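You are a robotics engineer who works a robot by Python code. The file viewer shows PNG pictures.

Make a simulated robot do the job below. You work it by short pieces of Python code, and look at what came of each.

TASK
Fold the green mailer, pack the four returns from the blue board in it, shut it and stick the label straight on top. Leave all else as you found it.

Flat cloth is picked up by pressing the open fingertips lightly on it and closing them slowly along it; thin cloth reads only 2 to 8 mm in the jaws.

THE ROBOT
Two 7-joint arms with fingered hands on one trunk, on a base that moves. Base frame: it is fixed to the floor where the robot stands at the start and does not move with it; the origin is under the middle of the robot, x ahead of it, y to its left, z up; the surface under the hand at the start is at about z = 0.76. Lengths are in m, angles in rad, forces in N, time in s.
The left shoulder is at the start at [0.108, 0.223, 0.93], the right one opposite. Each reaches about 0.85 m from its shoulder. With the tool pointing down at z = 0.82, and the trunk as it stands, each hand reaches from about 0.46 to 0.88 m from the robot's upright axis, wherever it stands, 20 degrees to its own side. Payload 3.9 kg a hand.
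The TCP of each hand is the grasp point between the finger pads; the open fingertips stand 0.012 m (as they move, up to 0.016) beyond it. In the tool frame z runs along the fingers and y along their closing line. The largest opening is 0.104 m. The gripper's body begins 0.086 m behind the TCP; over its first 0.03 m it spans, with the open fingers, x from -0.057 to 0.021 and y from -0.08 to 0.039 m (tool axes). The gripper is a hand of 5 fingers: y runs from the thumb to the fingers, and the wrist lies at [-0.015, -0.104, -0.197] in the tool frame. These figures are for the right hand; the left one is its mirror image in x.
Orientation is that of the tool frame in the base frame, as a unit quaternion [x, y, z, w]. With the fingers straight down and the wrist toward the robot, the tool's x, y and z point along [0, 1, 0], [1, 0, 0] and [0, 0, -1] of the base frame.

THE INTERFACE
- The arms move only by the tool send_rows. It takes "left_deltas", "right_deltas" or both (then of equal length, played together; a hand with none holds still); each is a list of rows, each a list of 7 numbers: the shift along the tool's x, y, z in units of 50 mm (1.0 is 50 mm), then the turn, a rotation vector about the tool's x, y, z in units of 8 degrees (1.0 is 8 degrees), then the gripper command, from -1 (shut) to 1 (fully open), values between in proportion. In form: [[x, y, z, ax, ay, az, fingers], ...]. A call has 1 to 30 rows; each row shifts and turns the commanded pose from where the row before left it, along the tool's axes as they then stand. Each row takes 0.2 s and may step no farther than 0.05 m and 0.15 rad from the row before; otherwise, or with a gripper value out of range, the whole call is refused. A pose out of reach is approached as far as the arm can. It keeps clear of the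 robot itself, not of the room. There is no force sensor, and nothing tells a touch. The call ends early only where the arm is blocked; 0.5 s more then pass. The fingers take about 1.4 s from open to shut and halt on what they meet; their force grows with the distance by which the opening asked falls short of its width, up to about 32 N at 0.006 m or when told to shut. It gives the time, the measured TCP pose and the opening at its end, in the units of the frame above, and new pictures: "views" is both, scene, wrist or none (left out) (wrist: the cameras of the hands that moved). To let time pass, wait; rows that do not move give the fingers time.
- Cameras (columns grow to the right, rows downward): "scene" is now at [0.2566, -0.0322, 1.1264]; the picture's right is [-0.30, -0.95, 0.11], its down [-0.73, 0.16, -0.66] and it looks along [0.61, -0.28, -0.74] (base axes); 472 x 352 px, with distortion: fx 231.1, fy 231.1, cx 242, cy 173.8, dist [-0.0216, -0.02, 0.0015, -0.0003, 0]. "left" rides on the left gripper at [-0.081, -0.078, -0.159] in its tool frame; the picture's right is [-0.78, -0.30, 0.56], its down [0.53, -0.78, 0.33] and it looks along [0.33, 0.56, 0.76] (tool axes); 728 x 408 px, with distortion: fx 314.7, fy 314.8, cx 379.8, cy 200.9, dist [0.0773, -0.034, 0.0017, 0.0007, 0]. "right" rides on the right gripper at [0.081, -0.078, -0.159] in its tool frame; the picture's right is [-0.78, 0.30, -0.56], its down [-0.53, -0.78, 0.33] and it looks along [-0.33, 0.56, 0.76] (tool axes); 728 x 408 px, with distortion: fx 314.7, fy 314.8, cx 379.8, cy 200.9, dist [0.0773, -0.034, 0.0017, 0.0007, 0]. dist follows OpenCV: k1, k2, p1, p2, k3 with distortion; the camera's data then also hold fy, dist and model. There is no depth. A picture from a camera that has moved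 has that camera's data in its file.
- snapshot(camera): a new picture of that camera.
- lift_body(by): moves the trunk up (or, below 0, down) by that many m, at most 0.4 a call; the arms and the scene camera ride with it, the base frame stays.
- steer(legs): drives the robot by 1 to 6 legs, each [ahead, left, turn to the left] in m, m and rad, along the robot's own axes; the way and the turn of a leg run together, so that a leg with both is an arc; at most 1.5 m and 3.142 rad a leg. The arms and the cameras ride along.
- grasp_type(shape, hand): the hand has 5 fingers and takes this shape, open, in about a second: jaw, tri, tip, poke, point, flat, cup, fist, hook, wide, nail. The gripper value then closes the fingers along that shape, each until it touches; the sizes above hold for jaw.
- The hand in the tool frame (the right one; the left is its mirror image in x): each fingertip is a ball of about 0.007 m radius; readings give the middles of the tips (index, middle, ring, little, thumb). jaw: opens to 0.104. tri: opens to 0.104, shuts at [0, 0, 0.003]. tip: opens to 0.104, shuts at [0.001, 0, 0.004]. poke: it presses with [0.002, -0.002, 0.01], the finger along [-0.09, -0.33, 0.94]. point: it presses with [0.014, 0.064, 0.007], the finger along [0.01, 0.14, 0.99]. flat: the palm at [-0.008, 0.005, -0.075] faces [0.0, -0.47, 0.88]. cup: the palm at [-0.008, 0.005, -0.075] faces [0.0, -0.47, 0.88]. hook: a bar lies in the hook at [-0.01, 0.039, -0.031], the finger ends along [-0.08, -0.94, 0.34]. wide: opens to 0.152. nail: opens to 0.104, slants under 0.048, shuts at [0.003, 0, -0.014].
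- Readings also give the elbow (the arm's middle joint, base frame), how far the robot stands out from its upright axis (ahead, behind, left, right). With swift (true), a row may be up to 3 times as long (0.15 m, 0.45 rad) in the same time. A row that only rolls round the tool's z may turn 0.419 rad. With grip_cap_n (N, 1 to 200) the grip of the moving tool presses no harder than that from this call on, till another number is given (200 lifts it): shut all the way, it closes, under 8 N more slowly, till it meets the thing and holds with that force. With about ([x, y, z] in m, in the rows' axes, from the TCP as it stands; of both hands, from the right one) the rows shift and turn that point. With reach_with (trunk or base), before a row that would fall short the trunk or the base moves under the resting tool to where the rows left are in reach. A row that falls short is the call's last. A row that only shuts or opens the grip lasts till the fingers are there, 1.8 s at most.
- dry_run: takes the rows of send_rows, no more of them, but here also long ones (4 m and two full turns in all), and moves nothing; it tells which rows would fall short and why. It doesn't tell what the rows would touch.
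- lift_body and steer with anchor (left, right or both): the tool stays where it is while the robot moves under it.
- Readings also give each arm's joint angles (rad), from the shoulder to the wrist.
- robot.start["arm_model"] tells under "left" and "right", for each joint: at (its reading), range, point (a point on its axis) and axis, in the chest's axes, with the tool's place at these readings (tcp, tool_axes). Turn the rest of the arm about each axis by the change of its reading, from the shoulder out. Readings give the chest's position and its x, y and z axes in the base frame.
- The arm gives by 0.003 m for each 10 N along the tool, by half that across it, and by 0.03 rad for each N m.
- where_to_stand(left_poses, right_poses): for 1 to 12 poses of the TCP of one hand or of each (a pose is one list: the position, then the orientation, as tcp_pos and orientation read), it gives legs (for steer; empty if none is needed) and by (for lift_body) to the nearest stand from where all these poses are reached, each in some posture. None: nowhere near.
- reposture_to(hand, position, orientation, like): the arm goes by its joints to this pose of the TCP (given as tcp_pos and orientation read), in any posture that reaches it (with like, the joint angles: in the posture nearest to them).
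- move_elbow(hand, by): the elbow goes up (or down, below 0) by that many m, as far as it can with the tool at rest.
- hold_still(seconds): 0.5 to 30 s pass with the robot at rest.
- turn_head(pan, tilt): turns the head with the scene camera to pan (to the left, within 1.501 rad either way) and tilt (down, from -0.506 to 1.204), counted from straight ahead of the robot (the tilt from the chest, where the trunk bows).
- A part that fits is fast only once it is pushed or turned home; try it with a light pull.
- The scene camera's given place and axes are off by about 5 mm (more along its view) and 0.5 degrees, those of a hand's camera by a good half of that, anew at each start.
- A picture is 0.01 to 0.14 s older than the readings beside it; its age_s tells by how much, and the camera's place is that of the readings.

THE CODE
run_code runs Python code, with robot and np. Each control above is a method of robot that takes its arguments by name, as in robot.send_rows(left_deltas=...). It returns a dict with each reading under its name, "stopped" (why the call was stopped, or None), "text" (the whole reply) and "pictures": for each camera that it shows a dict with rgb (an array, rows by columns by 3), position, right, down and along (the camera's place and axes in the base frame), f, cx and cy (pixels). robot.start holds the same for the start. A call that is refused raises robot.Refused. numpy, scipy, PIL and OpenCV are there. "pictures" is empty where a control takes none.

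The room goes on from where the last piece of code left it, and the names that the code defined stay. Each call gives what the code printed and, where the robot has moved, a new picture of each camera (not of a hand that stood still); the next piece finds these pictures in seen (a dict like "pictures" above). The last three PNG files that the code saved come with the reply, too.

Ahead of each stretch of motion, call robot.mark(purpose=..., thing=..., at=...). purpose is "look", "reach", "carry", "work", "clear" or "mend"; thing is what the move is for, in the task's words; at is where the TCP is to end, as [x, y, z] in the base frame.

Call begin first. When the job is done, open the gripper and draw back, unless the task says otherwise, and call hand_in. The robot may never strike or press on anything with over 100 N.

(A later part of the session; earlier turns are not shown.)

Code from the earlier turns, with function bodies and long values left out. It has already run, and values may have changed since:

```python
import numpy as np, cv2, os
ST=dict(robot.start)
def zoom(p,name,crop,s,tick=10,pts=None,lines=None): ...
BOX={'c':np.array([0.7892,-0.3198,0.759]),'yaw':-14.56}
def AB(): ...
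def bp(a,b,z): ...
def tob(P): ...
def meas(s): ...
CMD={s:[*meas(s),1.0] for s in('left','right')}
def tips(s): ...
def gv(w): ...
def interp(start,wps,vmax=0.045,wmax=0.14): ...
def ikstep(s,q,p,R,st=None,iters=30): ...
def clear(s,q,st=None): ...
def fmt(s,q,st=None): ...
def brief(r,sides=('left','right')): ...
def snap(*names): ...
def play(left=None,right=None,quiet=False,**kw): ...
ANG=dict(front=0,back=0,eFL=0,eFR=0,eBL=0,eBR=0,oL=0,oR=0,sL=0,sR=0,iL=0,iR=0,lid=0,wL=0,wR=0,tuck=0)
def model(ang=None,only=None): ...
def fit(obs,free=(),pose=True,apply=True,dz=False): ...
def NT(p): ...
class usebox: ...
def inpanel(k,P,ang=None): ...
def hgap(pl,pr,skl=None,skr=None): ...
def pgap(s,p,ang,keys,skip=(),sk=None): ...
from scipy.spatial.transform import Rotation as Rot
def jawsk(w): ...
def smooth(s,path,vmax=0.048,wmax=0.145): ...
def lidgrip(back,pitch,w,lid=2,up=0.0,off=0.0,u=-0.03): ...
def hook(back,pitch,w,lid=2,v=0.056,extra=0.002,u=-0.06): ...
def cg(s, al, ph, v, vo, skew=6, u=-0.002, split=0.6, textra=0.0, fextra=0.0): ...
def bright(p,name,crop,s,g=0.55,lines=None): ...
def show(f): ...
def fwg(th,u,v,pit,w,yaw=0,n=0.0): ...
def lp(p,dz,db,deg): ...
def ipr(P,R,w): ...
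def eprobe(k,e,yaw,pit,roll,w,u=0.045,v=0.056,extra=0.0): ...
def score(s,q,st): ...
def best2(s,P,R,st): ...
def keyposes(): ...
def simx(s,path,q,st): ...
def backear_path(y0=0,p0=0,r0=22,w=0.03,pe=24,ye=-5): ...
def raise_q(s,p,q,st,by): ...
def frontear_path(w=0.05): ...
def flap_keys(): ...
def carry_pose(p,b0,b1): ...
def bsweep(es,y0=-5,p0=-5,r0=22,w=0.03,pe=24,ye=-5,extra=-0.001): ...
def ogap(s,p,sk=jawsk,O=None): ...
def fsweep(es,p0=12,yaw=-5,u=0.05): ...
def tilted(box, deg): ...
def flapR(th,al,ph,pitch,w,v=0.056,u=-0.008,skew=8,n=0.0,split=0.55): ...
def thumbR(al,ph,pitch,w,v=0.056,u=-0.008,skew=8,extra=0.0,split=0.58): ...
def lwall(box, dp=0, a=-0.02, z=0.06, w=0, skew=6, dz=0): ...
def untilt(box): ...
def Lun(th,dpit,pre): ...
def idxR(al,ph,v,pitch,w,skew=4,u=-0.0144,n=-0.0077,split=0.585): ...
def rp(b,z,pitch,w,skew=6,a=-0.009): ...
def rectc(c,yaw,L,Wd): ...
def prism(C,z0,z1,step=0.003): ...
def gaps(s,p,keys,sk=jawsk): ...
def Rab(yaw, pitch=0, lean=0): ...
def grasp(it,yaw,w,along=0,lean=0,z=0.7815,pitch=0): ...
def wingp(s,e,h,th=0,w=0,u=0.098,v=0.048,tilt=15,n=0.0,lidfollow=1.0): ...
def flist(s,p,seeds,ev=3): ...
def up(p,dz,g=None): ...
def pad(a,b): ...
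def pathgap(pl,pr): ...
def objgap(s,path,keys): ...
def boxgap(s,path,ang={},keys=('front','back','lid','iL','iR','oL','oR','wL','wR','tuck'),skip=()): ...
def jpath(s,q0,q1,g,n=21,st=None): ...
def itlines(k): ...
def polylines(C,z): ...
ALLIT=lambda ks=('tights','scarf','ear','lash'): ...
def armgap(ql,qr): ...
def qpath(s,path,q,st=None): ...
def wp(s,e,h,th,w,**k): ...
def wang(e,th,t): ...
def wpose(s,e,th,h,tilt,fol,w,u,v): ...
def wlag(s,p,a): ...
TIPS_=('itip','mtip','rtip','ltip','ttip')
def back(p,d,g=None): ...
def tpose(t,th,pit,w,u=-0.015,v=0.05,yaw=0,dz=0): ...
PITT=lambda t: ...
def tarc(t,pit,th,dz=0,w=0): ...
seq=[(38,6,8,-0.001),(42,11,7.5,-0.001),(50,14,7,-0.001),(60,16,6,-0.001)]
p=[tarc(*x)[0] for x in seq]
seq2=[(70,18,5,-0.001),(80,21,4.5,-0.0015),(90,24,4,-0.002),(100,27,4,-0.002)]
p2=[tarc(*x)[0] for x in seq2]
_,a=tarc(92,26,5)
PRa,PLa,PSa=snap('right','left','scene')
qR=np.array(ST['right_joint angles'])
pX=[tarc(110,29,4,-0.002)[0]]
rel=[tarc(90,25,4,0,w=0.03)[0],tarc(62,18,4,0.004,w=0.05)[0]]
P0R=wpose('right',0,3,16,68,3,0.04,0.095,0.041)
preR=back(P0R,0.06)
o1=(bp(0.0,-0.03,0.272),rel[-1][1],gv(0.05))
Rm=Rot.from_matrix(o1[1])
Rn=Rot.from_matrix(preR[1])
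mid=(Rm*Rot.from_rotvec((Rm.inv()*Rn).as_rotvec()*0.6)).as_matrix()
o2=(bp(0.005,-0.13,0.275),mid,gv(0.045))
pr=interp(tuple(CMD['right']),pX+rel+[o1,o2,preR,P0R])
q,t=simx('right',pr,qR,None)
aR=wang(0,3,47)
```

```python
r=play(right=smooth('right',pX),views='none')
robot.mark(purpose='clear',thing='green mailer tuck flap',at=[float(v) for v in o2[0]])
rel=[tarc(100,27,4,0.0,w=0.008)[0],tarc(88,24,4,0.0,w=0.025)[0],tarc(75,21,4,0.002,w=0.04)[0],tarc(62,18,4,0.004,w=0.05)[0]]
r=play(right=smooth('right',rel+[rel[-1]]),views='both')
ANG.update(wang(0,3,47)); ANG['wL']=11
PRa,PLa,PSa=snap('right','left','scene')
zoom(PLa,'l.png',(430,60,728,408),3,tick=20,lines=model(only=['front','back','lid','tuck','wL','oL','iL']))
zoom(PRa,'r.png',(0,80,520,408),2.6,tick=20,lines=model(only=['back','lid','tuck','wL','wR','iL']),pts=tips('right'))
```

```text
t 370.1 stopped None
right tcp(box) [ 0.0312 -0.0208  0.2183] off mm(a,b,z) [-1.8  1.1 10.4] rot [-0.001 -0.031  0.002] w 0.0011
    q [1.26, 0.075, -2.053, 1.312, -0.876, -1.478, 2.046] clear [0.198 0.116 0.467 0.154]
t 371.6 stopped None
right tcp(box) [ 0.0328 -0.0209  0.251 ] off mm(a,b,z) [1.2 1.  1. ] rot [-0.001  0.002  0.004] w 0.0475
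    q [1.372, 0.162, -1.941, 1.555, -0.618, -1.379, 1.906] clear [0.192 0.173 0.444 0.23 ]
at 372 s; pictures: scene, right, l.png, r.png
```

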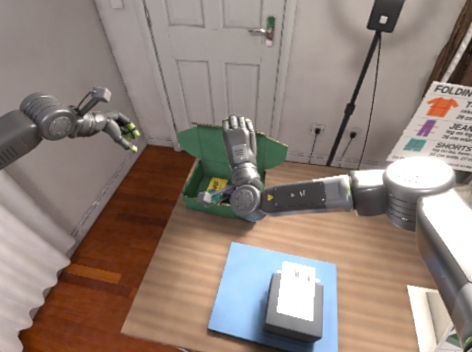

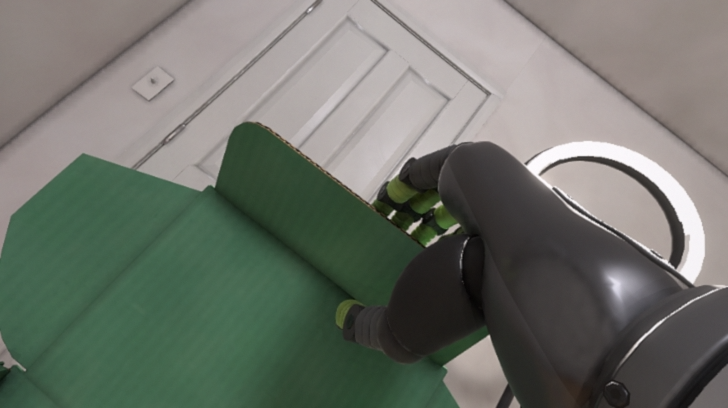

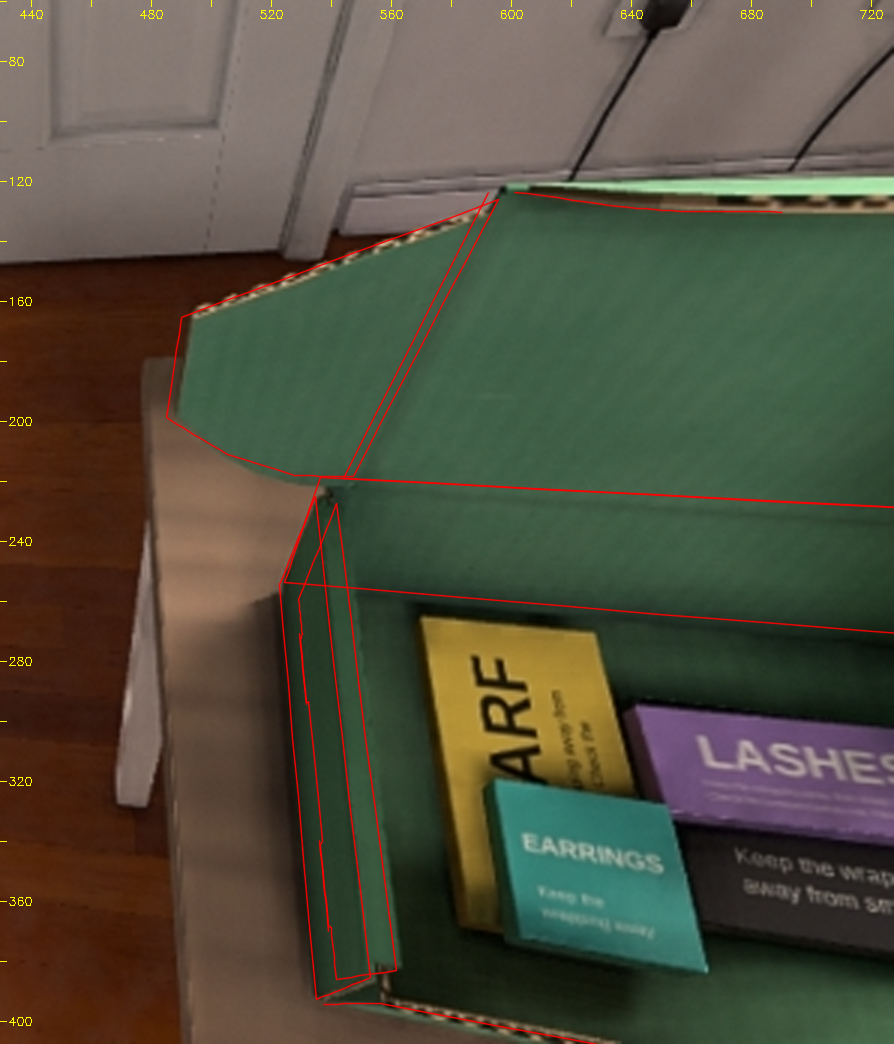

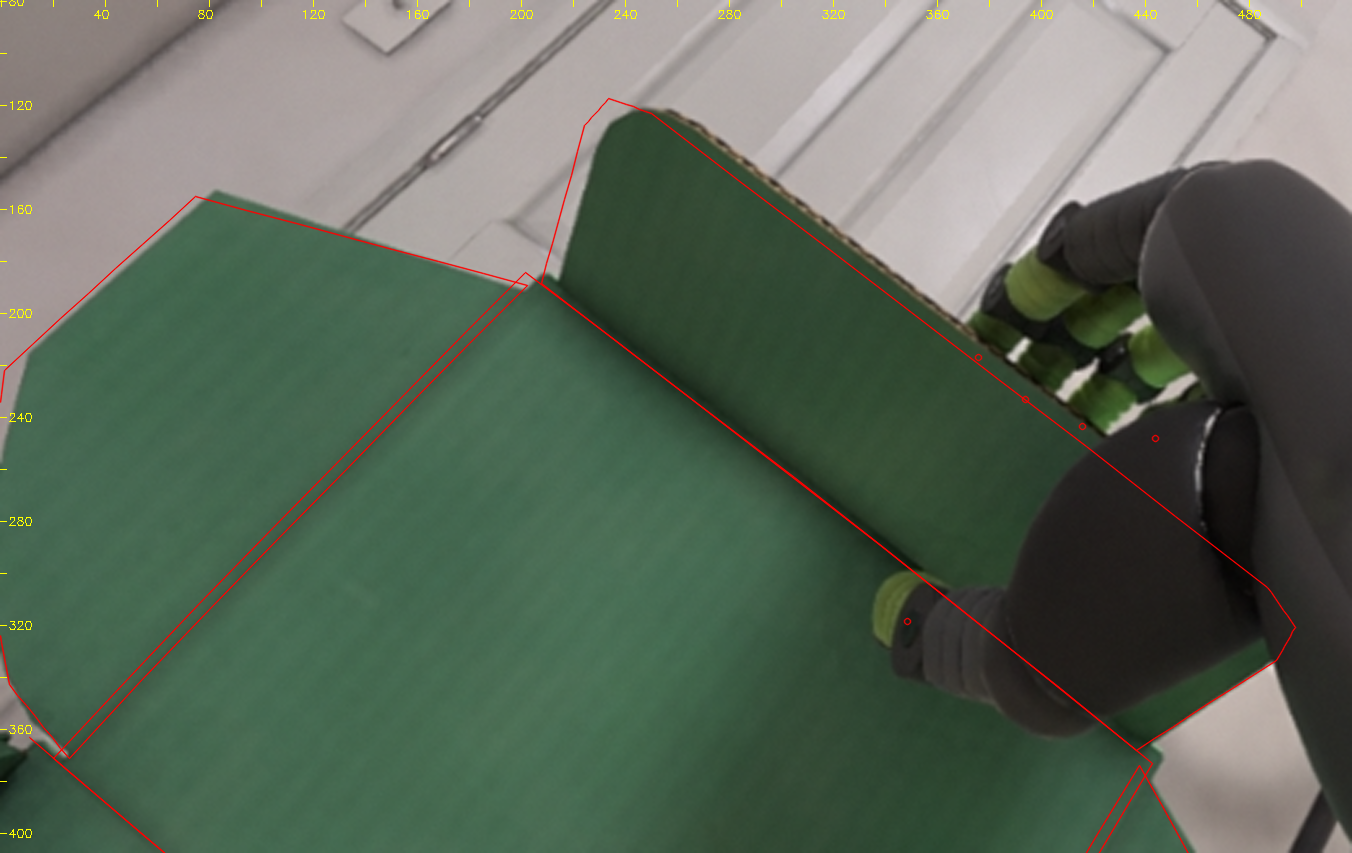

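```python
obs=[(PLa,'wL',0.1163,0.07,494,164.3),(PLa,'wL',0.061,0.07,489,197),(PLa,'lid',0.1083,0.1485,598,121.7),(PLa,'tuck',(-0.088,0.07),(0.088,0.07),719.7,127.3,'l'),
(PLa,'front',0.116,0.0768,558,392.3),(PLa,'front',0.116,0,535.7,391.3),(PLa,'front',(0.0117,0.0768),(0.116,0.0768),636.3,405.7,'l'),(PLa,'back',0.116,0,524,254.7),
(PRa,'wL',0.1163,0.07,82.4,152.8),(PRa,'wL',0.061,0.07,10.5,215),(PRa,'lid',0.1083,0.1485,208.2,184.7),(PRa,'lid',-0.1083,0.1485,447,370.8),(PRa,'tuck',(-0.088,0.07),(0.088,0.07),292,145.8,'l'),(PRa,'tuck',(-0.088,0.07),(0.088,0.07),365,199.7,'l')]
fit(obs,free=('lid','tuck','wL','front'))
A,B=AB(); print(NT(BOX['c']))
import inspect
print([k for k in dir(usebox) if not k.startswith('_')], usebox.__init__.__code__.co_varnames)
```

```text
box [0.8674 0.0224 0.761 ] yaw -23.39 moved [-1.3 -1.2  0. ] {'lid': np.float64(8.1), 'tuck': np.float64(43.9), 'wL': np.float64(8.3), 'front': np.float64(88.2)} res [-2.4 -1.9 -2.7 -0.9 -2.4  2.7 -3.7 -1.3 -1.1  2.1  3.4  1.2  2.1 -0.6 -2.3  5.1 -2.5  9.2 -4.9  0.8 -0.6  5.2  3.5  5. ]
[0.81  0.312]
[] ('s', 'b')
at 372 s; pictures: none, as the robot has not moved
```

```python
UW,VW=0.095,0.041
qR=np.array(ST['right_joint angles']); qL=np.array(ST['left_joint angles'])
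BOXa=dict(BOX); TUK=45
def mixbox(b0,b1,f): return dict(c=b0['c']*(1-f)+b1['c']*f,yaw=b0['yaw']*(1-f)+b1['yaw']*f,rx=0,ry=0)
BOXb=dict(c=np.array([0.853,0.014,0.761]),yaw=-12.0,rx=0,ry=0)
#      f   e  th  h  tilt fol
WSEQ=[(0.0,5,3,16,68,3),(0.35,8,3,22,68,3),(0.7,11,3,27,67,3),(1,15,3,32,67,3),(1,25,3,38,66,3),(1,38,3,43,65,3),(1,52,4,47,64,4),(1,66,4,51,62,4),(1,80,5,55,60,5),(1,95,6,58,58,6),
      (1,95,14,58,57,12),(1,95,23,58,57,18),(1,95,32,58,57,24),(1,95,42,58,57,30)]
def wstate(x,w=0):
    f,e,th,h,tilt,fol=x
    with usebox(mixbox(BOXa,BOXb,f)):
        return wpose('left',e,th,h,tilt,fol,w,UW,VW),wpose('right',e,th,h,tilt,fol,w,UW,VW)
P0L=wpose('left',ANG['wL'],3,16,68,3,0.04,UW,VW); P0R=wpose('right',0,3,16,68,3,0.04,UW,VW)
preL=back(P0L,0.06); preR=back(P0R,0.06)
cR=tuple(CMD['right'])
o1=(bp(0.003,-0.03,0.274),cR[1],gv(0.05))
Rm=Rot.from_matrix(o1[1]); Rn=Rot.from_matrix(preR[1]); mid=(Rm*Rot.from_rotvec((Rm.inv()*Rn).as_rotvec()*0.6)).as_matrix()
o2=(bp(0.005,-0.125,0.275),mid,gv(0.045))
pr=interp(cR,[up(cR,0.012),o1,o2,preR]); pl=interp(tuple(CMD['left']),[preL+(3,)])
qr,t=simx('right',pr+interp(preR,[P0R]),qR,None); print('R',len(pr),t,boxgap('right',pr),boxgap('right',interp(preR,[P0R])))
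ql,t=simx('left',pl+interp(preL,[P0L]),qL,None); print('L',len(pl),t,boxgap('left',pl),boxgap('left',interp(preL,[P0L])),pathgap([pl[0]]*4+pl,pr))
for x in WSEQ:
    a_,b_=wstate(x); ql,el=ikstep('left',ql,a_[0],a_[1]); qr,er=ikstep('right',qr,b_[0],b_[1]); an=wang(x[1],x[2],TUK)
    with usebox(mixbox(BOXa,BOXb,x[0])):
        g=pgap('right',(b_[0],b_[1],gv(0.004)),an,['tuck','lid','oR','front'],sk=jawsk); gw=pgap('right',(b_[0],b_[1],gv(0.004)),an,['wR'],skip=TIPS_,sk=jawsk); lag=wlag('right',b_,an)
    print(x[:3],'lag %.0f'%lag,{k:v[0] for k,v in g.items()},gw['wR'],'hg',hgap(a_,b_,jawsk,jawsk)[0],'R',np.round(qr,2),np.round(clear('right',qr)[:2],2),'L',np.round(ql,2),round(el+er,3))
```

```text
R 12 card 0.121 prn 0.182 tab 0.242 err 0.000 |q6| 1.20 jump 0.14 marg 0.51 q [ 1.31  0.44 -1.41  1.51  0.61 -1.2   1.73] (0.01, 'itip', 6) (0.011, 'mtip', 0)
L 3 card 0.705 prn 0.462 tab 0.267 err 0.000 |q6| 0.74 jump 0.16 marg 0.89 q [ 1.33  0.78 -1.39  1.28  1.21 -0.74  0.84] (0.029, 'mtip', 2) (0.015, 'mtip', 0) (0.196, 'c', 'i', 1)
(0.0, 5, 3) lag 11 {'tuck': 0.048, 'lid': 0.029, 'oR': 0.091, 'front': 0.167} (0.007, 'r') hg 0.182 R [ 1.31  0.44 -1.42  1.52  0.6  -1.21  1.74] [0.12 0.29] L [ 1.34  0.77 -1.39  1.27  1.21 -0.74  0.83] 0.0
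(0.35, 8, 3) lag 14 {'tuck': 0.045, 'lid': 0.029, 'oR': 0.09, 'front': 0.165} (0.006, 'r') hg 0.167 R [ 1.31  0.43 -1.41  1.5   0.59 -1.22  1.77] [0.12 0.29] L [ 1.33  0.82 -1.42  1.43  0.96 -0.82  1.23] 0.0
(0.7, 11, 3) lag 16 {'tuck': 0.044, 'lid': 0.03, 'oR': 0.09, 'front': 0.163} (0.005, 'r') hg 0.16 R [ 1.3   0.42 -1.41  1.49  0.58 -1.21  1.79] [0.12 0.28] L [ 1.31  0.85 -1.41  1.56  0.78 -0.94  1.52] 0.0
(1, 15, 3) lag 17 {'tuck': 0.041, 'lid': 0.03, 'oR': 0.089, 'front': 0.16} (0.005, 'r') hg 0.148 R [ 1.3   0.41 -1.41  1.48  0.57 -1.23  1.81] [0.13 0.28] L [ 1.29  0.85 -1.4   1.66  0.66 -1.09  1.74] 0.0
(1, 25, 3) lag 13 {'tuck': 0.038, 'lid': 0.029, 'oR': 0.088, 'front': 0.155} (0.006, 'r') hg 0.136 R [ 1.29  0.38 -1.4   1.5   0.52 -1.32  1.94] [0.13 0.28] L [ 1.27  0.84 -1.4   1.7   0.6  -1.18  1.88] 0.0
(1, 38, 3) lag 5 {'tuck': 0.037, 'lid': 0.028, 'oR': 0.086, 'front': 0.148} (0.009, 'm') hg 0.121 R [ 1.27  0.36 -1.4   1.53  0.48 -1.41  2.04] [0.13 0.27] L [ 1.26  0.82 -1.39  1.74  0.55 -1.27  1.99] 0.0
(1, 52, 4) lag 5 {'tuck': 0.036, 'lid': 0.027, 'oR': 0.082, 'front': 0.136} (0.01, 't') hg 0.104 R [ 1.26  0.34 -1.41  1.56  0.42 -1.48  2.14] [0.13 0.26] L [ 1.24  0.81 -1.39  1.79  0.49 -1.35  2.11] 0.0
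(1, 66, 4) lag 15 {'tuck': 0.035, 'lid': 0.026, 'oR': 0.077, 'front': 0.125} (0.007, 't') hg 0.087 R [ 1.24  0.31 -1.41  1.57  0.38 -1.54  2.23] [0.14 0.25] L [ 1.22  0.78 -1.39  1.81  0.44 -1.41  2.21] 0.0
(1, 80, 5) lag 25 {'tuck': 0.035, 'lid': 0.025, 'oR': 0.072, 'front': 0.115} (0.003, 't') hg 0.068 R [ 1.22  0.27 -1.41  1.58  0.32 -1.59  2.33] [0.14 0.24] L [ 1.19  0.75 -1.39  1.84  0.37 -1.48  2.32] 0.0
(1, 95, 6) lag 37 {'tuck': 0.032, 'lid': 0.025, 'oR': 0.068, 'front': 0.108} (-0.002, 't') hg 0.048 R [ 1.2   0.23 -1.42  1.57  0.26 -1.63  2.41] [0.15 0.23] L [ 1.17  0.71 -1.39  1.85  0.31 -1.53  2.41] 0.0
(1, 95, 14) lag 37 {'tuck': 0.031, 'lid': 0.025, 'oR': 0.058, 'front': 0.092} (-0.002, 't') hg 0.051 R [ 1.15  0.26 -1.48  1.64  0.11 -1.63  2.53] [0.14 0.21] L [ 1.11  0.74 -1.44  1.92  0.13 -1.52  2.53] 0.0
(1, 95, 23) lag 37 {'tuck': 0.027, 'lid': 0.025, 'oR': 0.046, 'front': 0.076} (-0.002, 't') hg 0.051 R [ 1.11  0.27 -1.55  1.68 -0.04 -1.64  2.62] [0.13 0.18] L [ 1.05  0.75 -1.49  1.95 -0.05 -1.53  2.63] 0.0
(1, 95, 32) lag 37 {'tuck': 0.023, 'lid': 0.024, 'oR': 0.032, 'front': 0.061} (-0.002, 't') hg 0.051 R [ 1.06  0.28 -1.62  1.68 -0.18 -1.65  2.72] [0.12 0.15] L [ 0.98  0.75 -1.53  1.95 -0.23 -1.53  2.74] 0.0
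(1, 95, 42) lag 37 {'tuck': 0.018, 'lid': 0.024, 'oR': 0.016, 'front': 0.048} (-0.002, 't') hg 0.051 R [ 1.01  0.27 -1.68  1.65 -0.33 -1.66  2.82] [0.12 0.11] L [ 0.92  0.74 -1.58  1.91 -0.41 -1.55  2.84] 0.0
at 372 s; pictures: none, as the robot has not moved
```

```python
o1=(bp(0.0,-0.03,0.276),cR[1],gv(0.05)); o2=(bp(-0.003,-0.125,0.277),mid,gv(0.045))
pr=interp(cR,[up(cR,0.012),o1,o2,preR]); print(boxgap('right',pr[1:]),simx('right',pr,qR,None)[1])
pl=[tuple(CMD['left'])]*5+interp(tuple(CMD['left']),[preL+(len(pr)-5,)])
robot.mark(purpose='reach',thing='green mailer wings',at=[float(v) for v in P0R[0]])
r=play(left=pl,right=pr,views='both')
PRa,PLa,PSa=snap('right','left','scene')
zoom(PLa,'l.png',(280,60,728,408),3,tick=20,lines=model(only=['front','back','lid','tuck','wL','wR','oL','iL']),pts=tips('left'))
zoom(PRa,'r.png',(0,60,460,408),3,tick=20,lines=model(only=['back','lid','tuck','wL','wR','iR','oR']),pts=tips('right'))
```

```text
(0.012, 'mtip', 3) card 0.128 prn 0.182 tab 0.242 err 0.000 |q6| 1.29 jump 0.16 marg 0.49 q [ 1.38  0.52 -1.36  1.62  0.7  -1.29  1.68]
t 375.2 stopped None
left tcp(box) [0.0638 0.1702 0.2344] off mm(a,b,z) [-0.4 -0.5  1.9] rot [-0.001 -0.002 -0.002] w 0.0409
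    q [1.4, 0.848, -1.335, 1.33, 1.286, -0.843, 0.77] clear [0.704 0.462 0.784 0.324]
right tcp(box) [ 0.0676 -0.1732  0.2322] off mm(a,b,z) [-2.6 -2.1 -0.7] rot [0.003 0.002 0.   ] w 0.0404
    q [1.354, 0.515, -1.323, 1.641, 0.677, -1.316, 1.676] clear [0.122 0.322 0.397 0.324]
at 375 s; pictures: scene, right, left, l.png, r.png
```

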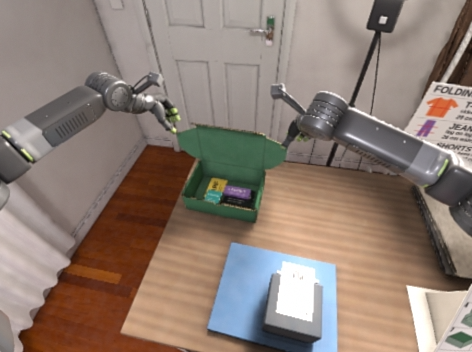

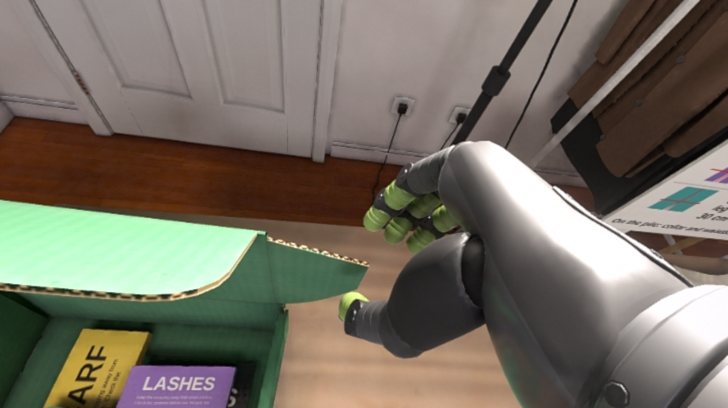

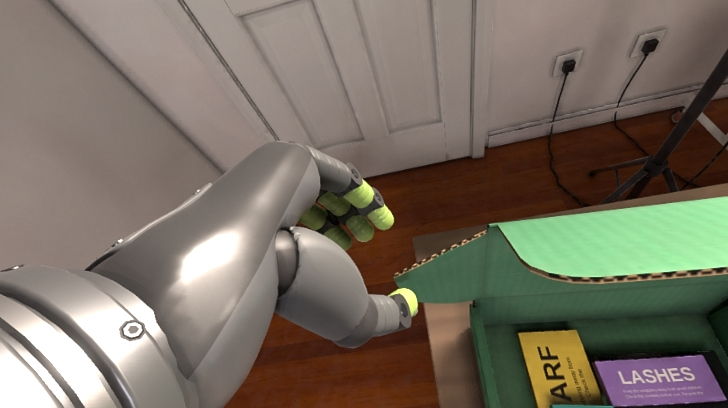

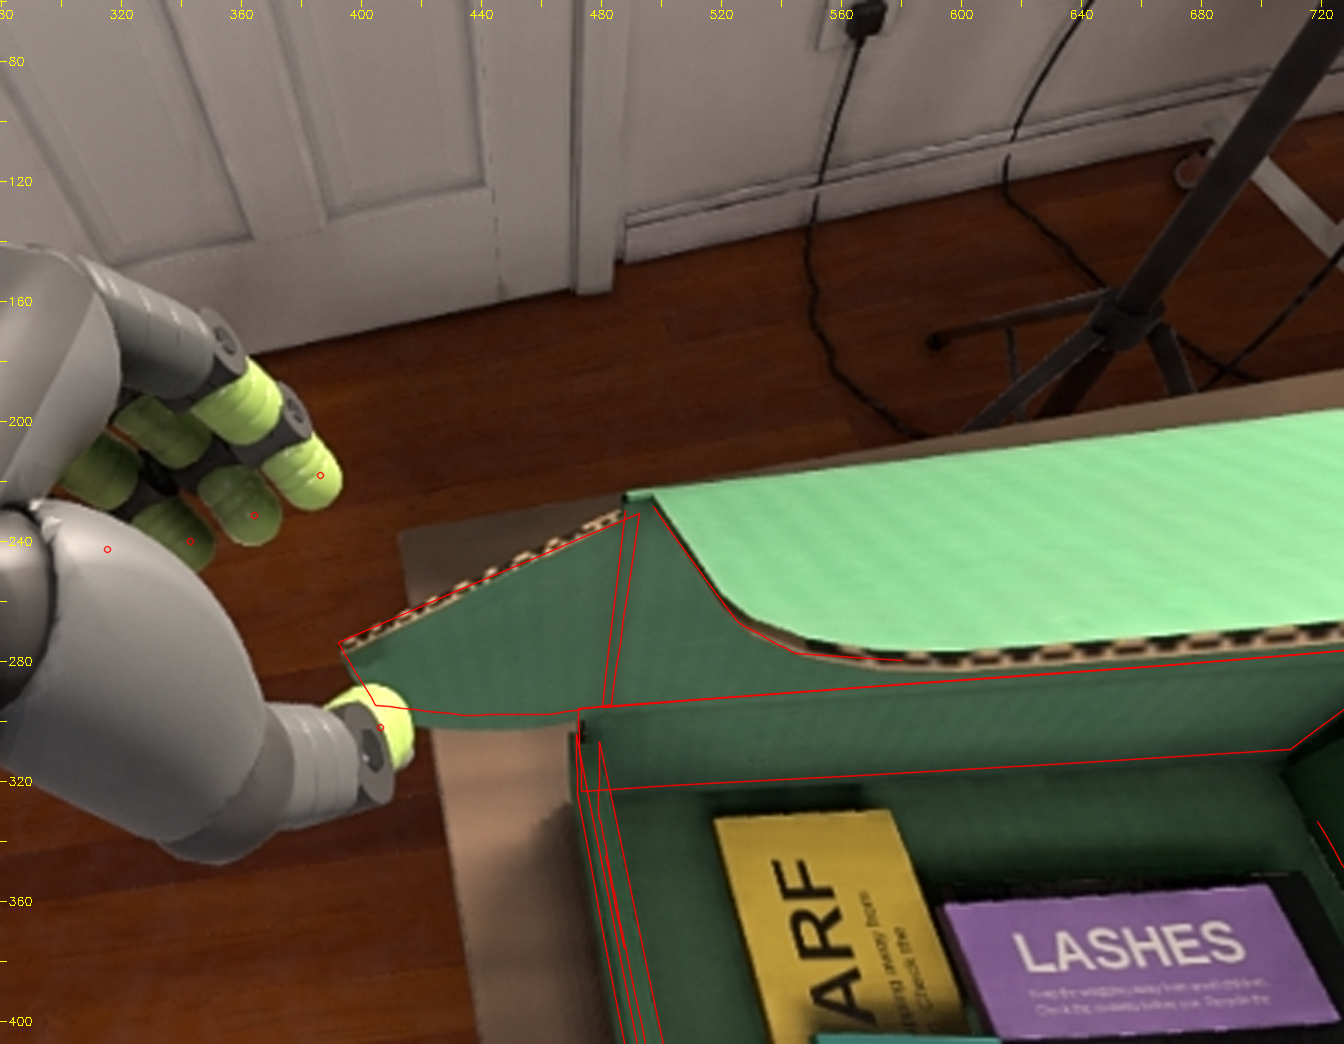

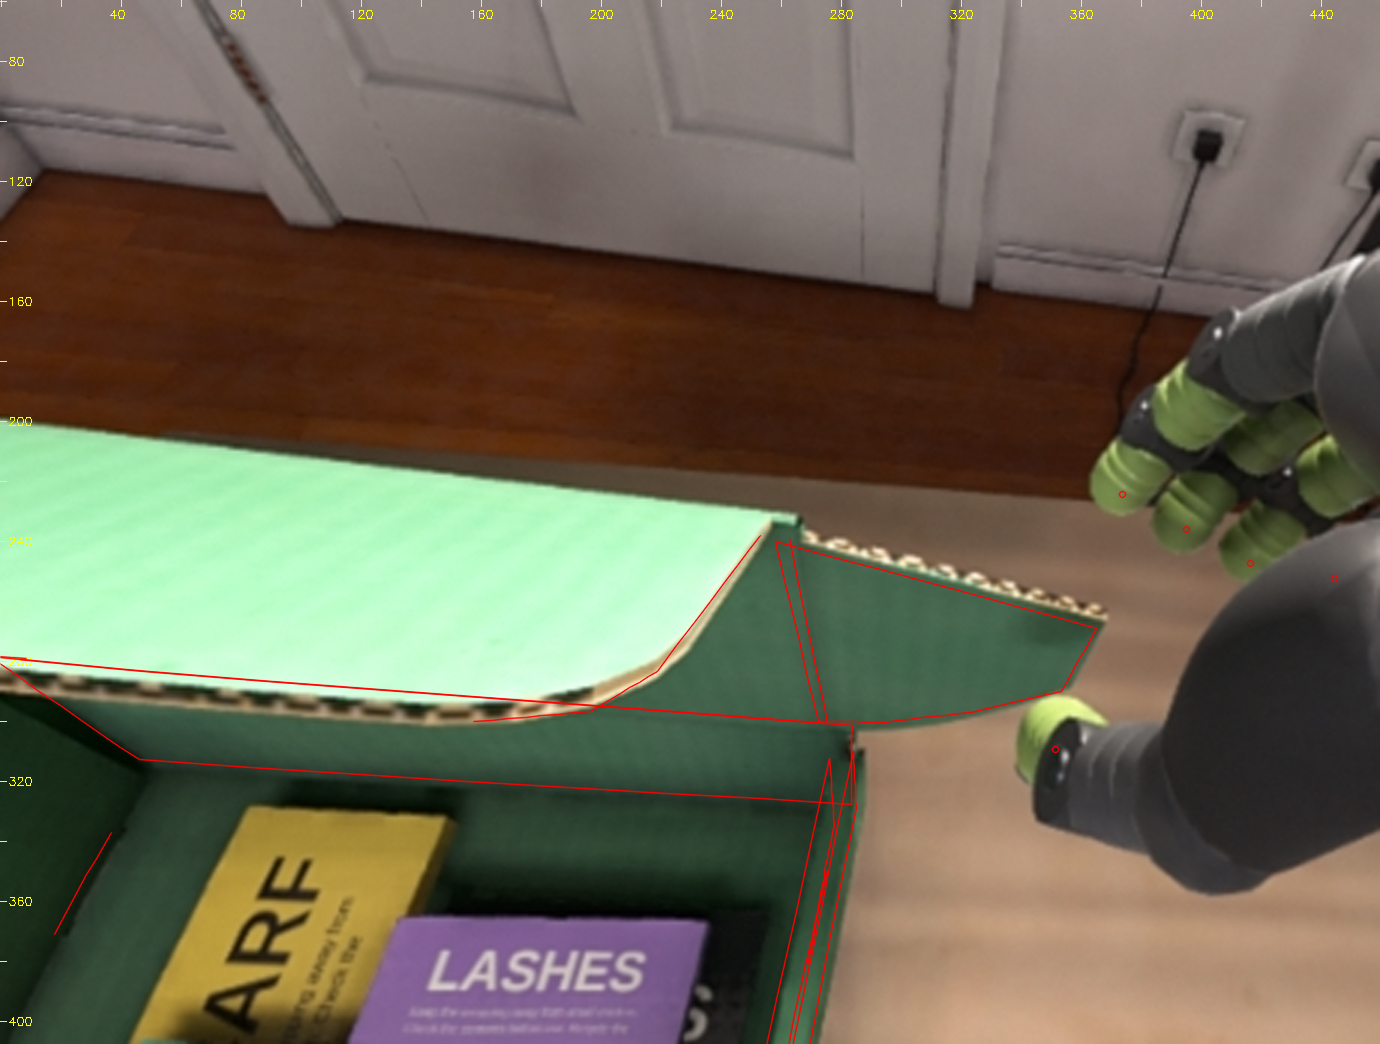

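```python
obsF=[o for o in obs if o[1] in('front','back')]
obs=obsF+[(PLa,'wL',0.1163,0.07,393.7,275),(PLa,'lid',0.1083,0.1485,487.3,225),(PLa,'tuck',(-0.088,0.07),(0.088,0.07),613,278.7,'l'),(PLa,'tuck',(-0.088,0.07),(0.088,0.07),719.7,271.3,'l'),(PLa,'back',0.116,0.0786,473,300.3),
(PRa,'wR',0.1163,0.07,369,264.7),(PRa,'lid',-0.1083,0.1485,267,233),(PRa,'tuck',(-0.088,0.07),(0.088,0.07),133,297.3,'l'),(PRa,'tuck',(-0.088,0.07),(0.088,0.07),9.7,286.3,'l'),(PRa,'back',-0.116,0.0786,285.3,303.7)]
fit(obs,free=('lid','tuck','wL','wR','back','front'))
A,B=AB(); th0=ANG['lid']-(90-ANG['back']); print('th0',th0)
P0L=wpose('left',ANG['wL'],th0,16,68,3,0.04,UW,VW); P0R=wpose('right',ANG['wR'],th0,16,68,3,0.04,UW,VW)
print(np.round(tob(P0L[0]),4),np.round(tob(P0R[0]),4))
pl=interp(tuple(CMD['left']),[back(P0L,0.015),P0L]); pr=interp(tuple(CMD['right']),[back(P0R,0.015),P0R]); print(boxgap('left',pl),boxgap('right',pr))
```

```text
box [0.8697 0.0203 0.761 ] yaw -23.13 moved [ 2.9 -1.  -0. ] {'lid': np.float64(1.1), 'tuck': np.float64(50.1), 'wL': np.float64(10.6), 'wR': np.float64(-0.2), 'back': np.float64(89.4), 'front': np.float64(86.5)} res [ 0.5 -0.8  3.4  1.   0.7  2.5 -2.3 -0.1  0.   0.8 -0.4  0.  -1.7  0.7 -0.9 -2.7 -0.1 -1.6 -0.4  0.1  1.6 -1.7  0.4]
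th0 0.5300257650896709
[0.0697 0.1488 0.178 ] [ 0.0775 -0.1495  0.178 ]
(0.016, 'rtip', 0) (0.011, 'rtip', 0)
at 375 s; pictures: none, as the robot has not moved
```

```python
r=play(left=pl+[(P0L[0],P0L[1],-1.0)],right=pr+[(P0R[0],P0R[1],-1.0)],views='both',grip_cap_n=200)
print(inpanel('wL',tips('left'))); print(inpanel('wR',tips('right')))
PRa,PLa,PSa=snap('right','left','scene')
zoom(PLa,'l.png',(280,60,728,408),3,tick=20,lines=model(only=['front','back','lid','tuck','wL','wR','oL','iL']),pts=tips('left'))
zoom(PRa,'r.png',(0,60,460,408),3,tick=20,lines=model(only=['back','lid','tuck','wL','wR','iR','oR']),pts=tips('right'))
```

```text
t 378.3 stopped None
left tcp(box) [0.0713 0.1482 0.1778] off mm(a,b,z) [ 1.6 -0.6 -0.2] rot [-0.001 -0.001 -0.001] w 0.0
    q [1.337, 0.789, -1.4, 1.297, 1.201, -0.735, 0.855] clear [0.704 0.462 0.761 0.269]
right tcp(box) [ 0.0757 -0.1485  0.1789] off mm(a,b,z) [-1.7  1.   0.9] rot [ 0.     0.001 -0.   ] w 0.0
    q [1.29, 0.436, -1.382, 1.517, 0.59, -1.215, 1.71] clear [0.117 0.285 0.409 0.27 ]
[[ 0.0961  0.036  -0.0058]
 [ 0.0917  0.0512 -0.0037]
 [ 0.0851  0.0689  0.0005]
 [ 0.0919  0.0871  0.0016]
 [ 0.0952  0.0399  0.0068]]
[[ 0.0961  0.0372 -0.0013]
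 [ 0.0908  0.0554  0.0018]
 [ 0.0882  0.0694  0.003 ]
 [ 0.0933  0.0845  0.0123]
 [ 0.0961  0.0399  0.0098]]
at 378 s; pictures: scene, right, left, l.png, r.png
```

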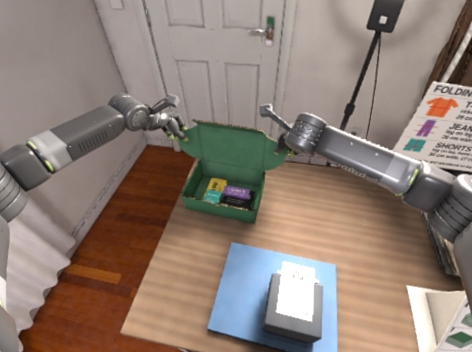

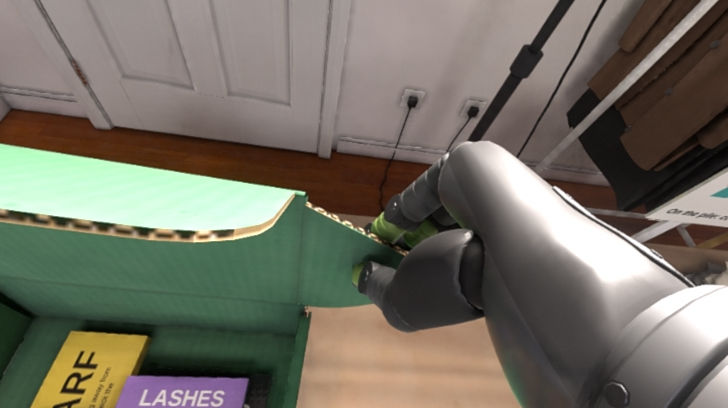

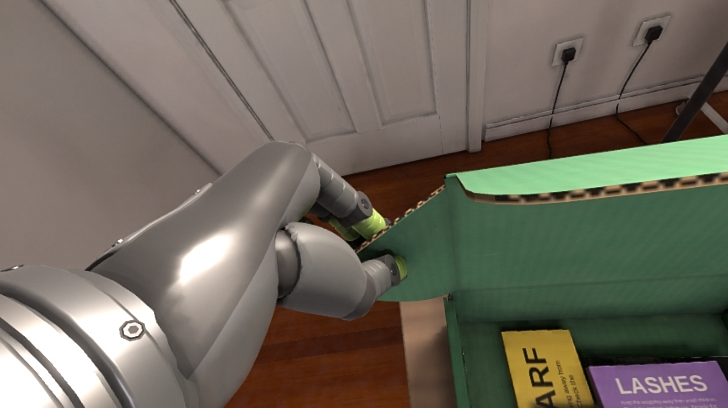

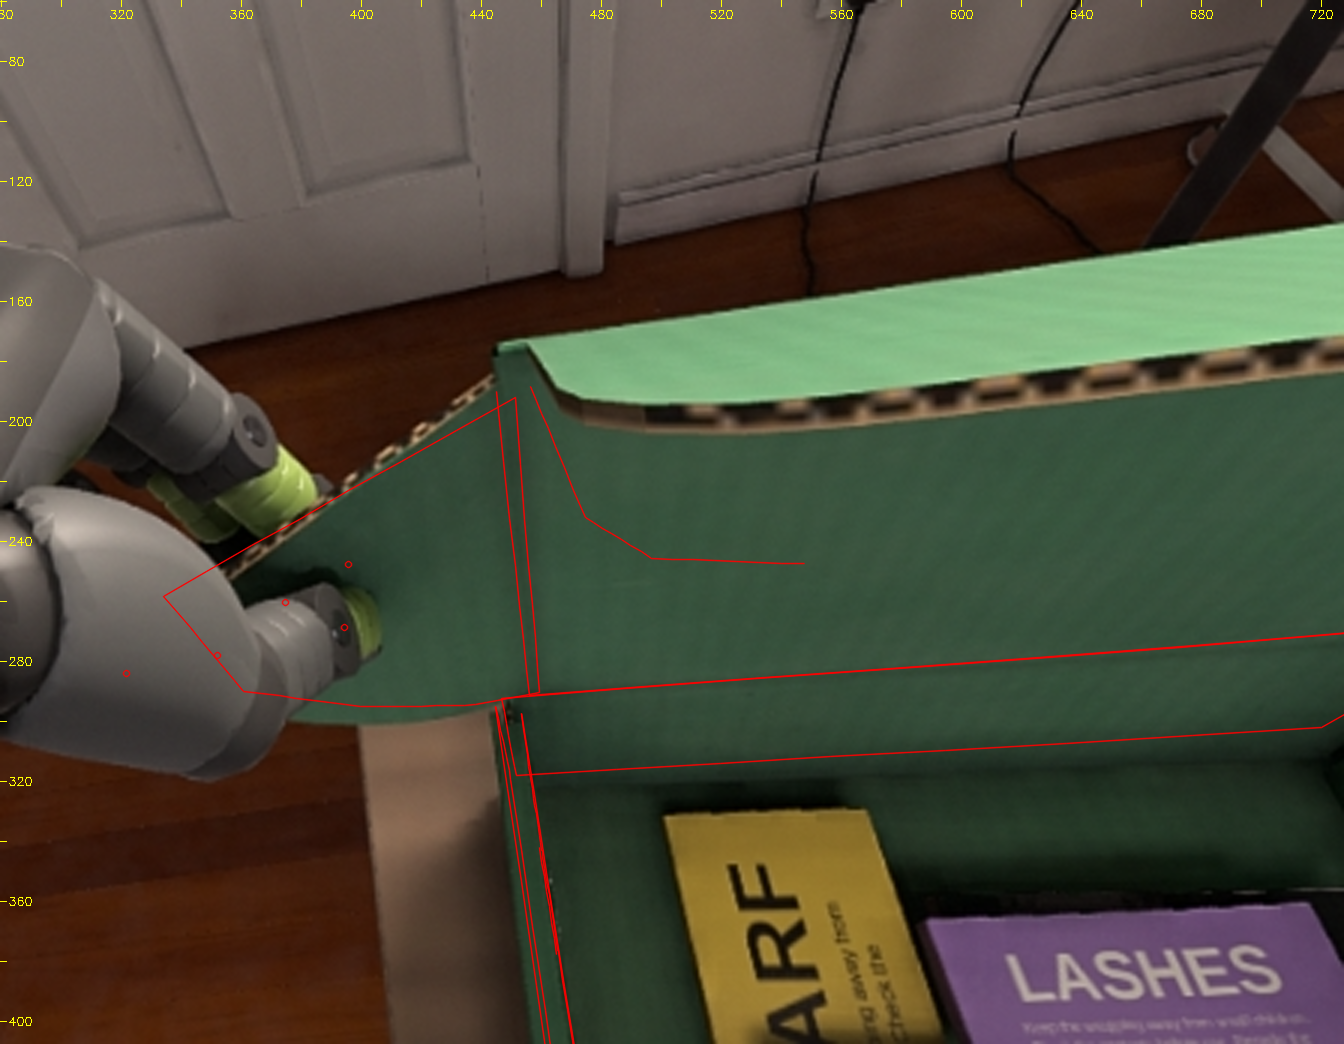

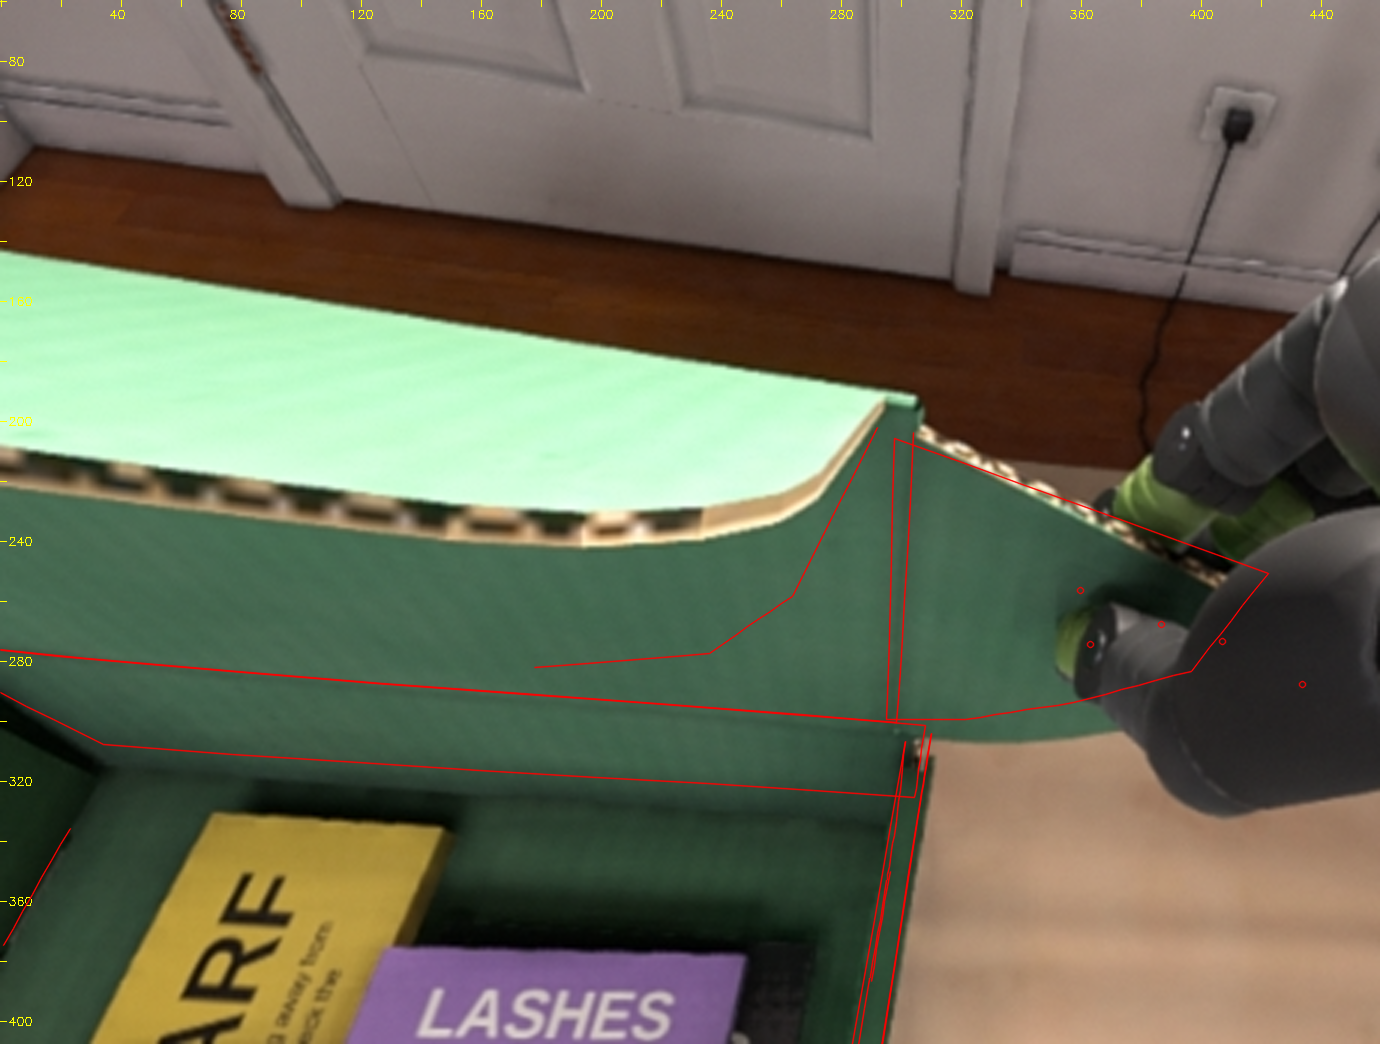

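```python
TE=((-0.088,0.07),(0.088,0.07)); WT=((0.146,0.0),(0.1163,0.07))
ANG['back']=86.5; ANG['lid']=2; ANG['wL']=20; ANG['wR']=15; ANG['tuck']=45
obs=obsF+[(PLa,'lid',0.1083,0.1485,445.3,175.3),(PLa,'tuck',*TE,513,198,'l'),(PLa,'tuck',*TE,713,179,'l'),(PLa,'wL',*WT,379.7,234,'l'),(PLa,'wL',*WT,429.7,195.3,'l'),(PLa,'back',0.116,0.0786,449,294),
(PRa,'lid',-0.1083,0.1485,305.7,193.7),(PRa,'tuck',*TE,199.7,235.7,'l'),(PRa,'tuck',*TE,13,216.3,'l'),(PRa,'wR',*WT,333,216.3,'l'),(PRa,'wR',*WT,399.7,250.7,'l'),(PRa,'back',-0.116,0.0786,305.3,305.7)]
fit(obs,free=('lid','tuck','wL','wR','back'))
A,B=AB()
def pinpt(s): 
    mp,mR=meas(s); return mp+mR@np.array([0.002*(1 if s=='right' else -1),0,0.0035])
print(inpanel('wL',pinpt('left')),inpanel('wR',pinpt('right')))
print(inpanel('wL',tips('left'))); print(inpanel('wR',tips('right')))
```

```text
box [0.8687 0.0217 0.761 ] yaw -23.83 moved [-1.5  0.9  0. ] {'lid': np.float64(-2.9), 'tuck': np.float64(49.3), 'wL': np.float64(20.4), 'wR': np.float64(7.5), 'back': np.float64(90.2)} res [-2.1 -1.2  1.4  0.7  1.8  2.5 -2.2 -2.1  3.1 10.4  4.5 -0.1  0.4 -1.9 -0.4  0.3  2.2  8.7 24.   0.6 -0.2  1.9  0.4]
[[ 0.0944  0.0408 -0.004 ]] [[ 0.0958  0.0399 -0.0026]]
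[[ 0.0959  0.0362 -0.0076]
 [ 0.0912  0.0514 -0.0082]
 [ 0.0843  0.0694 -0.0073]
 [ 0.0908  0.0877 -0.0086]
 [ 0.0943  0.042   0.0042]]
[[ 0.0962  0.0367 -0.0052]
 [ 0.0908  0.0551 -0.0051]
 [ 0.0881  0.0692 -0.0061]
 [ 0.0927  0.0855  0.0011]
 [ 0.0956  0.041   0.0054]]
at 378 s; pictures: none, as the robot has not moved
```

```python
obs2=[o for o in obs if not(o[1]=='tuck' and o[4] in(13,713))]
ANG['back']=87.0
fit(obs2,free=('lid','tuck','wL','wR'))
A,B=AB(); th0=ANG['lid']-(90-ANG['back']); print('th',th0)
print(inpanel('wL',pinpt('left')),inpanel('wR',pinpt('right')))
BOXa=dict(BOX)
def wstate2(f,eL,eR,th,h,tilt,fol,w=0,dz=0):
    with usebox(mixbox(BOXa,BOXb,f)):
        return up(wpose('left',eL,th,h,tilt,fol,w,UW,VW),dz),up(wpose('right',eR,th,h,tilt,fol,w,UW,VW),dz)
S1=[(0.3,19,14,0,21,68,3),(0.65,20,18,1,26,67,3),(1,22,22,2,31,67,3),(1,30,30,2,37,66,3),(1,40,40,2,42,65,3)]
pp_=[wstate2(*x) for x in S1]; pl=[x[0] for x in pp_]; pr=[x[1] for x in pp_]
print([np.round(tob(x[0])-tob(CMD['left'][0]),4).tolist() for x in pl]); print([np.round(tob(x[0])-tob(CMD['right'][0]),4).tolist() for x in pr])
print(len(smooth('left',pl)),len(smooth('right',pr)))
print(simx('left',pl,np.array(ST['left_joint angles']),None)[1]); print(simx('right',pr,np.array(ST['right_joint angles']),None)[1])
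```

```text
box [0.867  0.0226 0.761 ] yaw -24.09 moved [-1.9  0.1 -0. ] {'lid': np.float64(0.9), 'tuck': np.float64(47.5), 'wL': np.float64(22.7), 'wR': np.float64(8.3)} res [-2.6  0.6  1.   2.1  4.1  2.8 -1.2 -1.9  0.5 -0.   0.3 -0.9 -2.1 -3.9  1.1  1.3  0.   1.3 -0.4  2.6 -2. ]
th -2.134451090408498
[[ 0.0944  0.0417 -0.0036]] [[ 0.0959  0.0398 -0.0022]]
[[-0.015, -0.0018, -0.0], [-0.0321, -0.0034, -0.0004], [-0.0499, -0.0066, -0.0007], [-0.0546, -0.0103, -0.001], [-0.0597, -0.0157, -0.0013]]
[[-0.0056, 0.0017, -0.0001], [-0.0032, 0.0035, -0.0004], [-0.0013, 0.0056, -0.0008], [-0.0072, 0.0071, -0.0011], [-0.014, 0.01, -0.0013]]
7 5
card 0.669 prn 0.399 tab 0.263 err 0.000 |q6| 0.80 jump 0.33 marg 0.75 q [ 1.26  0.84 -1.4   1.75  0.56 -1.26  1.99]
card 0.116 prn 0.267 tab 0.263 err 0.000 |q6| 1.24 jump 0.12 marg 0.59 q [ 1.25  0.36 -1.37  1.54  0.46 -1.41  2.01]
at 378 s; pictures: none, as the robot has not moved
```

```python
def sync2(pl,pr,vmax=0.048,wmax=0.145):
    ol,or_=[],[]; cl,cr=tuple(CMD['left']),tuple(CMD['right'])
    for a,b in zip(pl,pr):
        n=max(len(interp(cl,[a],vmax,wmax)),len(interp(cr,[b],vmax,wmax)))
        ol+=interp(cl,[tuple(a[:3])+(n,)],vmax,wmax); or_+=interp(cr,[tuple(b[:3])+(n,)],vmax,wmax); cl,cr=ol[-1],or_[-1]
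    return ol,or_
l_,r_=sync2(pl,pr); print(len(l_))
robot.mark(purpose='work',thing='green mailer wings',at=[float(v) for v in wstate2(1,95,95,42,58,57,30)[1][0]])
r=play(left=l_,right=r_,views='both')
BOX.update(BOXb); ANG.update(wang(35,2,46)); A,B=AB()
brief(r)
PRa,PLa,PSa=snap('right','left','scene')
zoom(PLa,'l.png',(280,60,728,408),3,tick=20,lines=model(only=['front','back','lid','tuck','wL','wR','oL','iL']),pts=tips('left'))
zoom(PRa,'r.png',(0,60,460,408),3,tick=20,lines=model(only=['back','lid','tuck','wL','wR','iR','oR']),pts=tips('right'))
zoom(PSa,'s.png',(160,95,300,235),7,tick=10,lines=model(only=['front','wL','wR','tuck','lid']))
```

```text
7
t 380.8 stopped None
left tcp(box) [0.0105 0.1337 0.1766] off mm(a,b,z) [-0.4  0.5 -0.1] rot [ 0.003 -0.     0.   ] w 0.0
    q [1.244, 0.84, -1.374, 1.759, 0.552, -1.264, 1.976] clear [0.671 0.401 0.742 0.265]
right tcp(box) [ 0.0704 -0.1423  0.1788] off mm(a,b,z) [ 1.1 -3.   2.1] rot [-0.005  0.     0.002] w 0.0
    q [1.244, 0.367, -1.356, 1.548, 0.456, -1.421, 1.995] clear [0.122 0.267 0.431 0.266]
t 380.8 stopped None
left tcp(box) [0.0502 0.1399 0.1766] off mm(a,b,z) [-0.3  0.5 -0.1] rot [ 0.003 -0.     0.   ] w 0.0
    q [1.244, 0.84, -1.374, 1.759, 0.552, -1.264, 1.976] clear [0.671 0.401 0.742 0.265]
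right tcp(box) [ 0.0509 -0.1425  0.1788] off mm(a,b,z) [ 0.4 -3.2  2.1] rot [-0.005  0.     0.002] w 0.0
    q [1.244, 0.367, -1.356, 1.548, 0.456, -1.421, 1.995] clear [0.122 0.267 0.431 0.266]
at 381 s; pictures: scene, right, left, l.png, r.png, s.png
```

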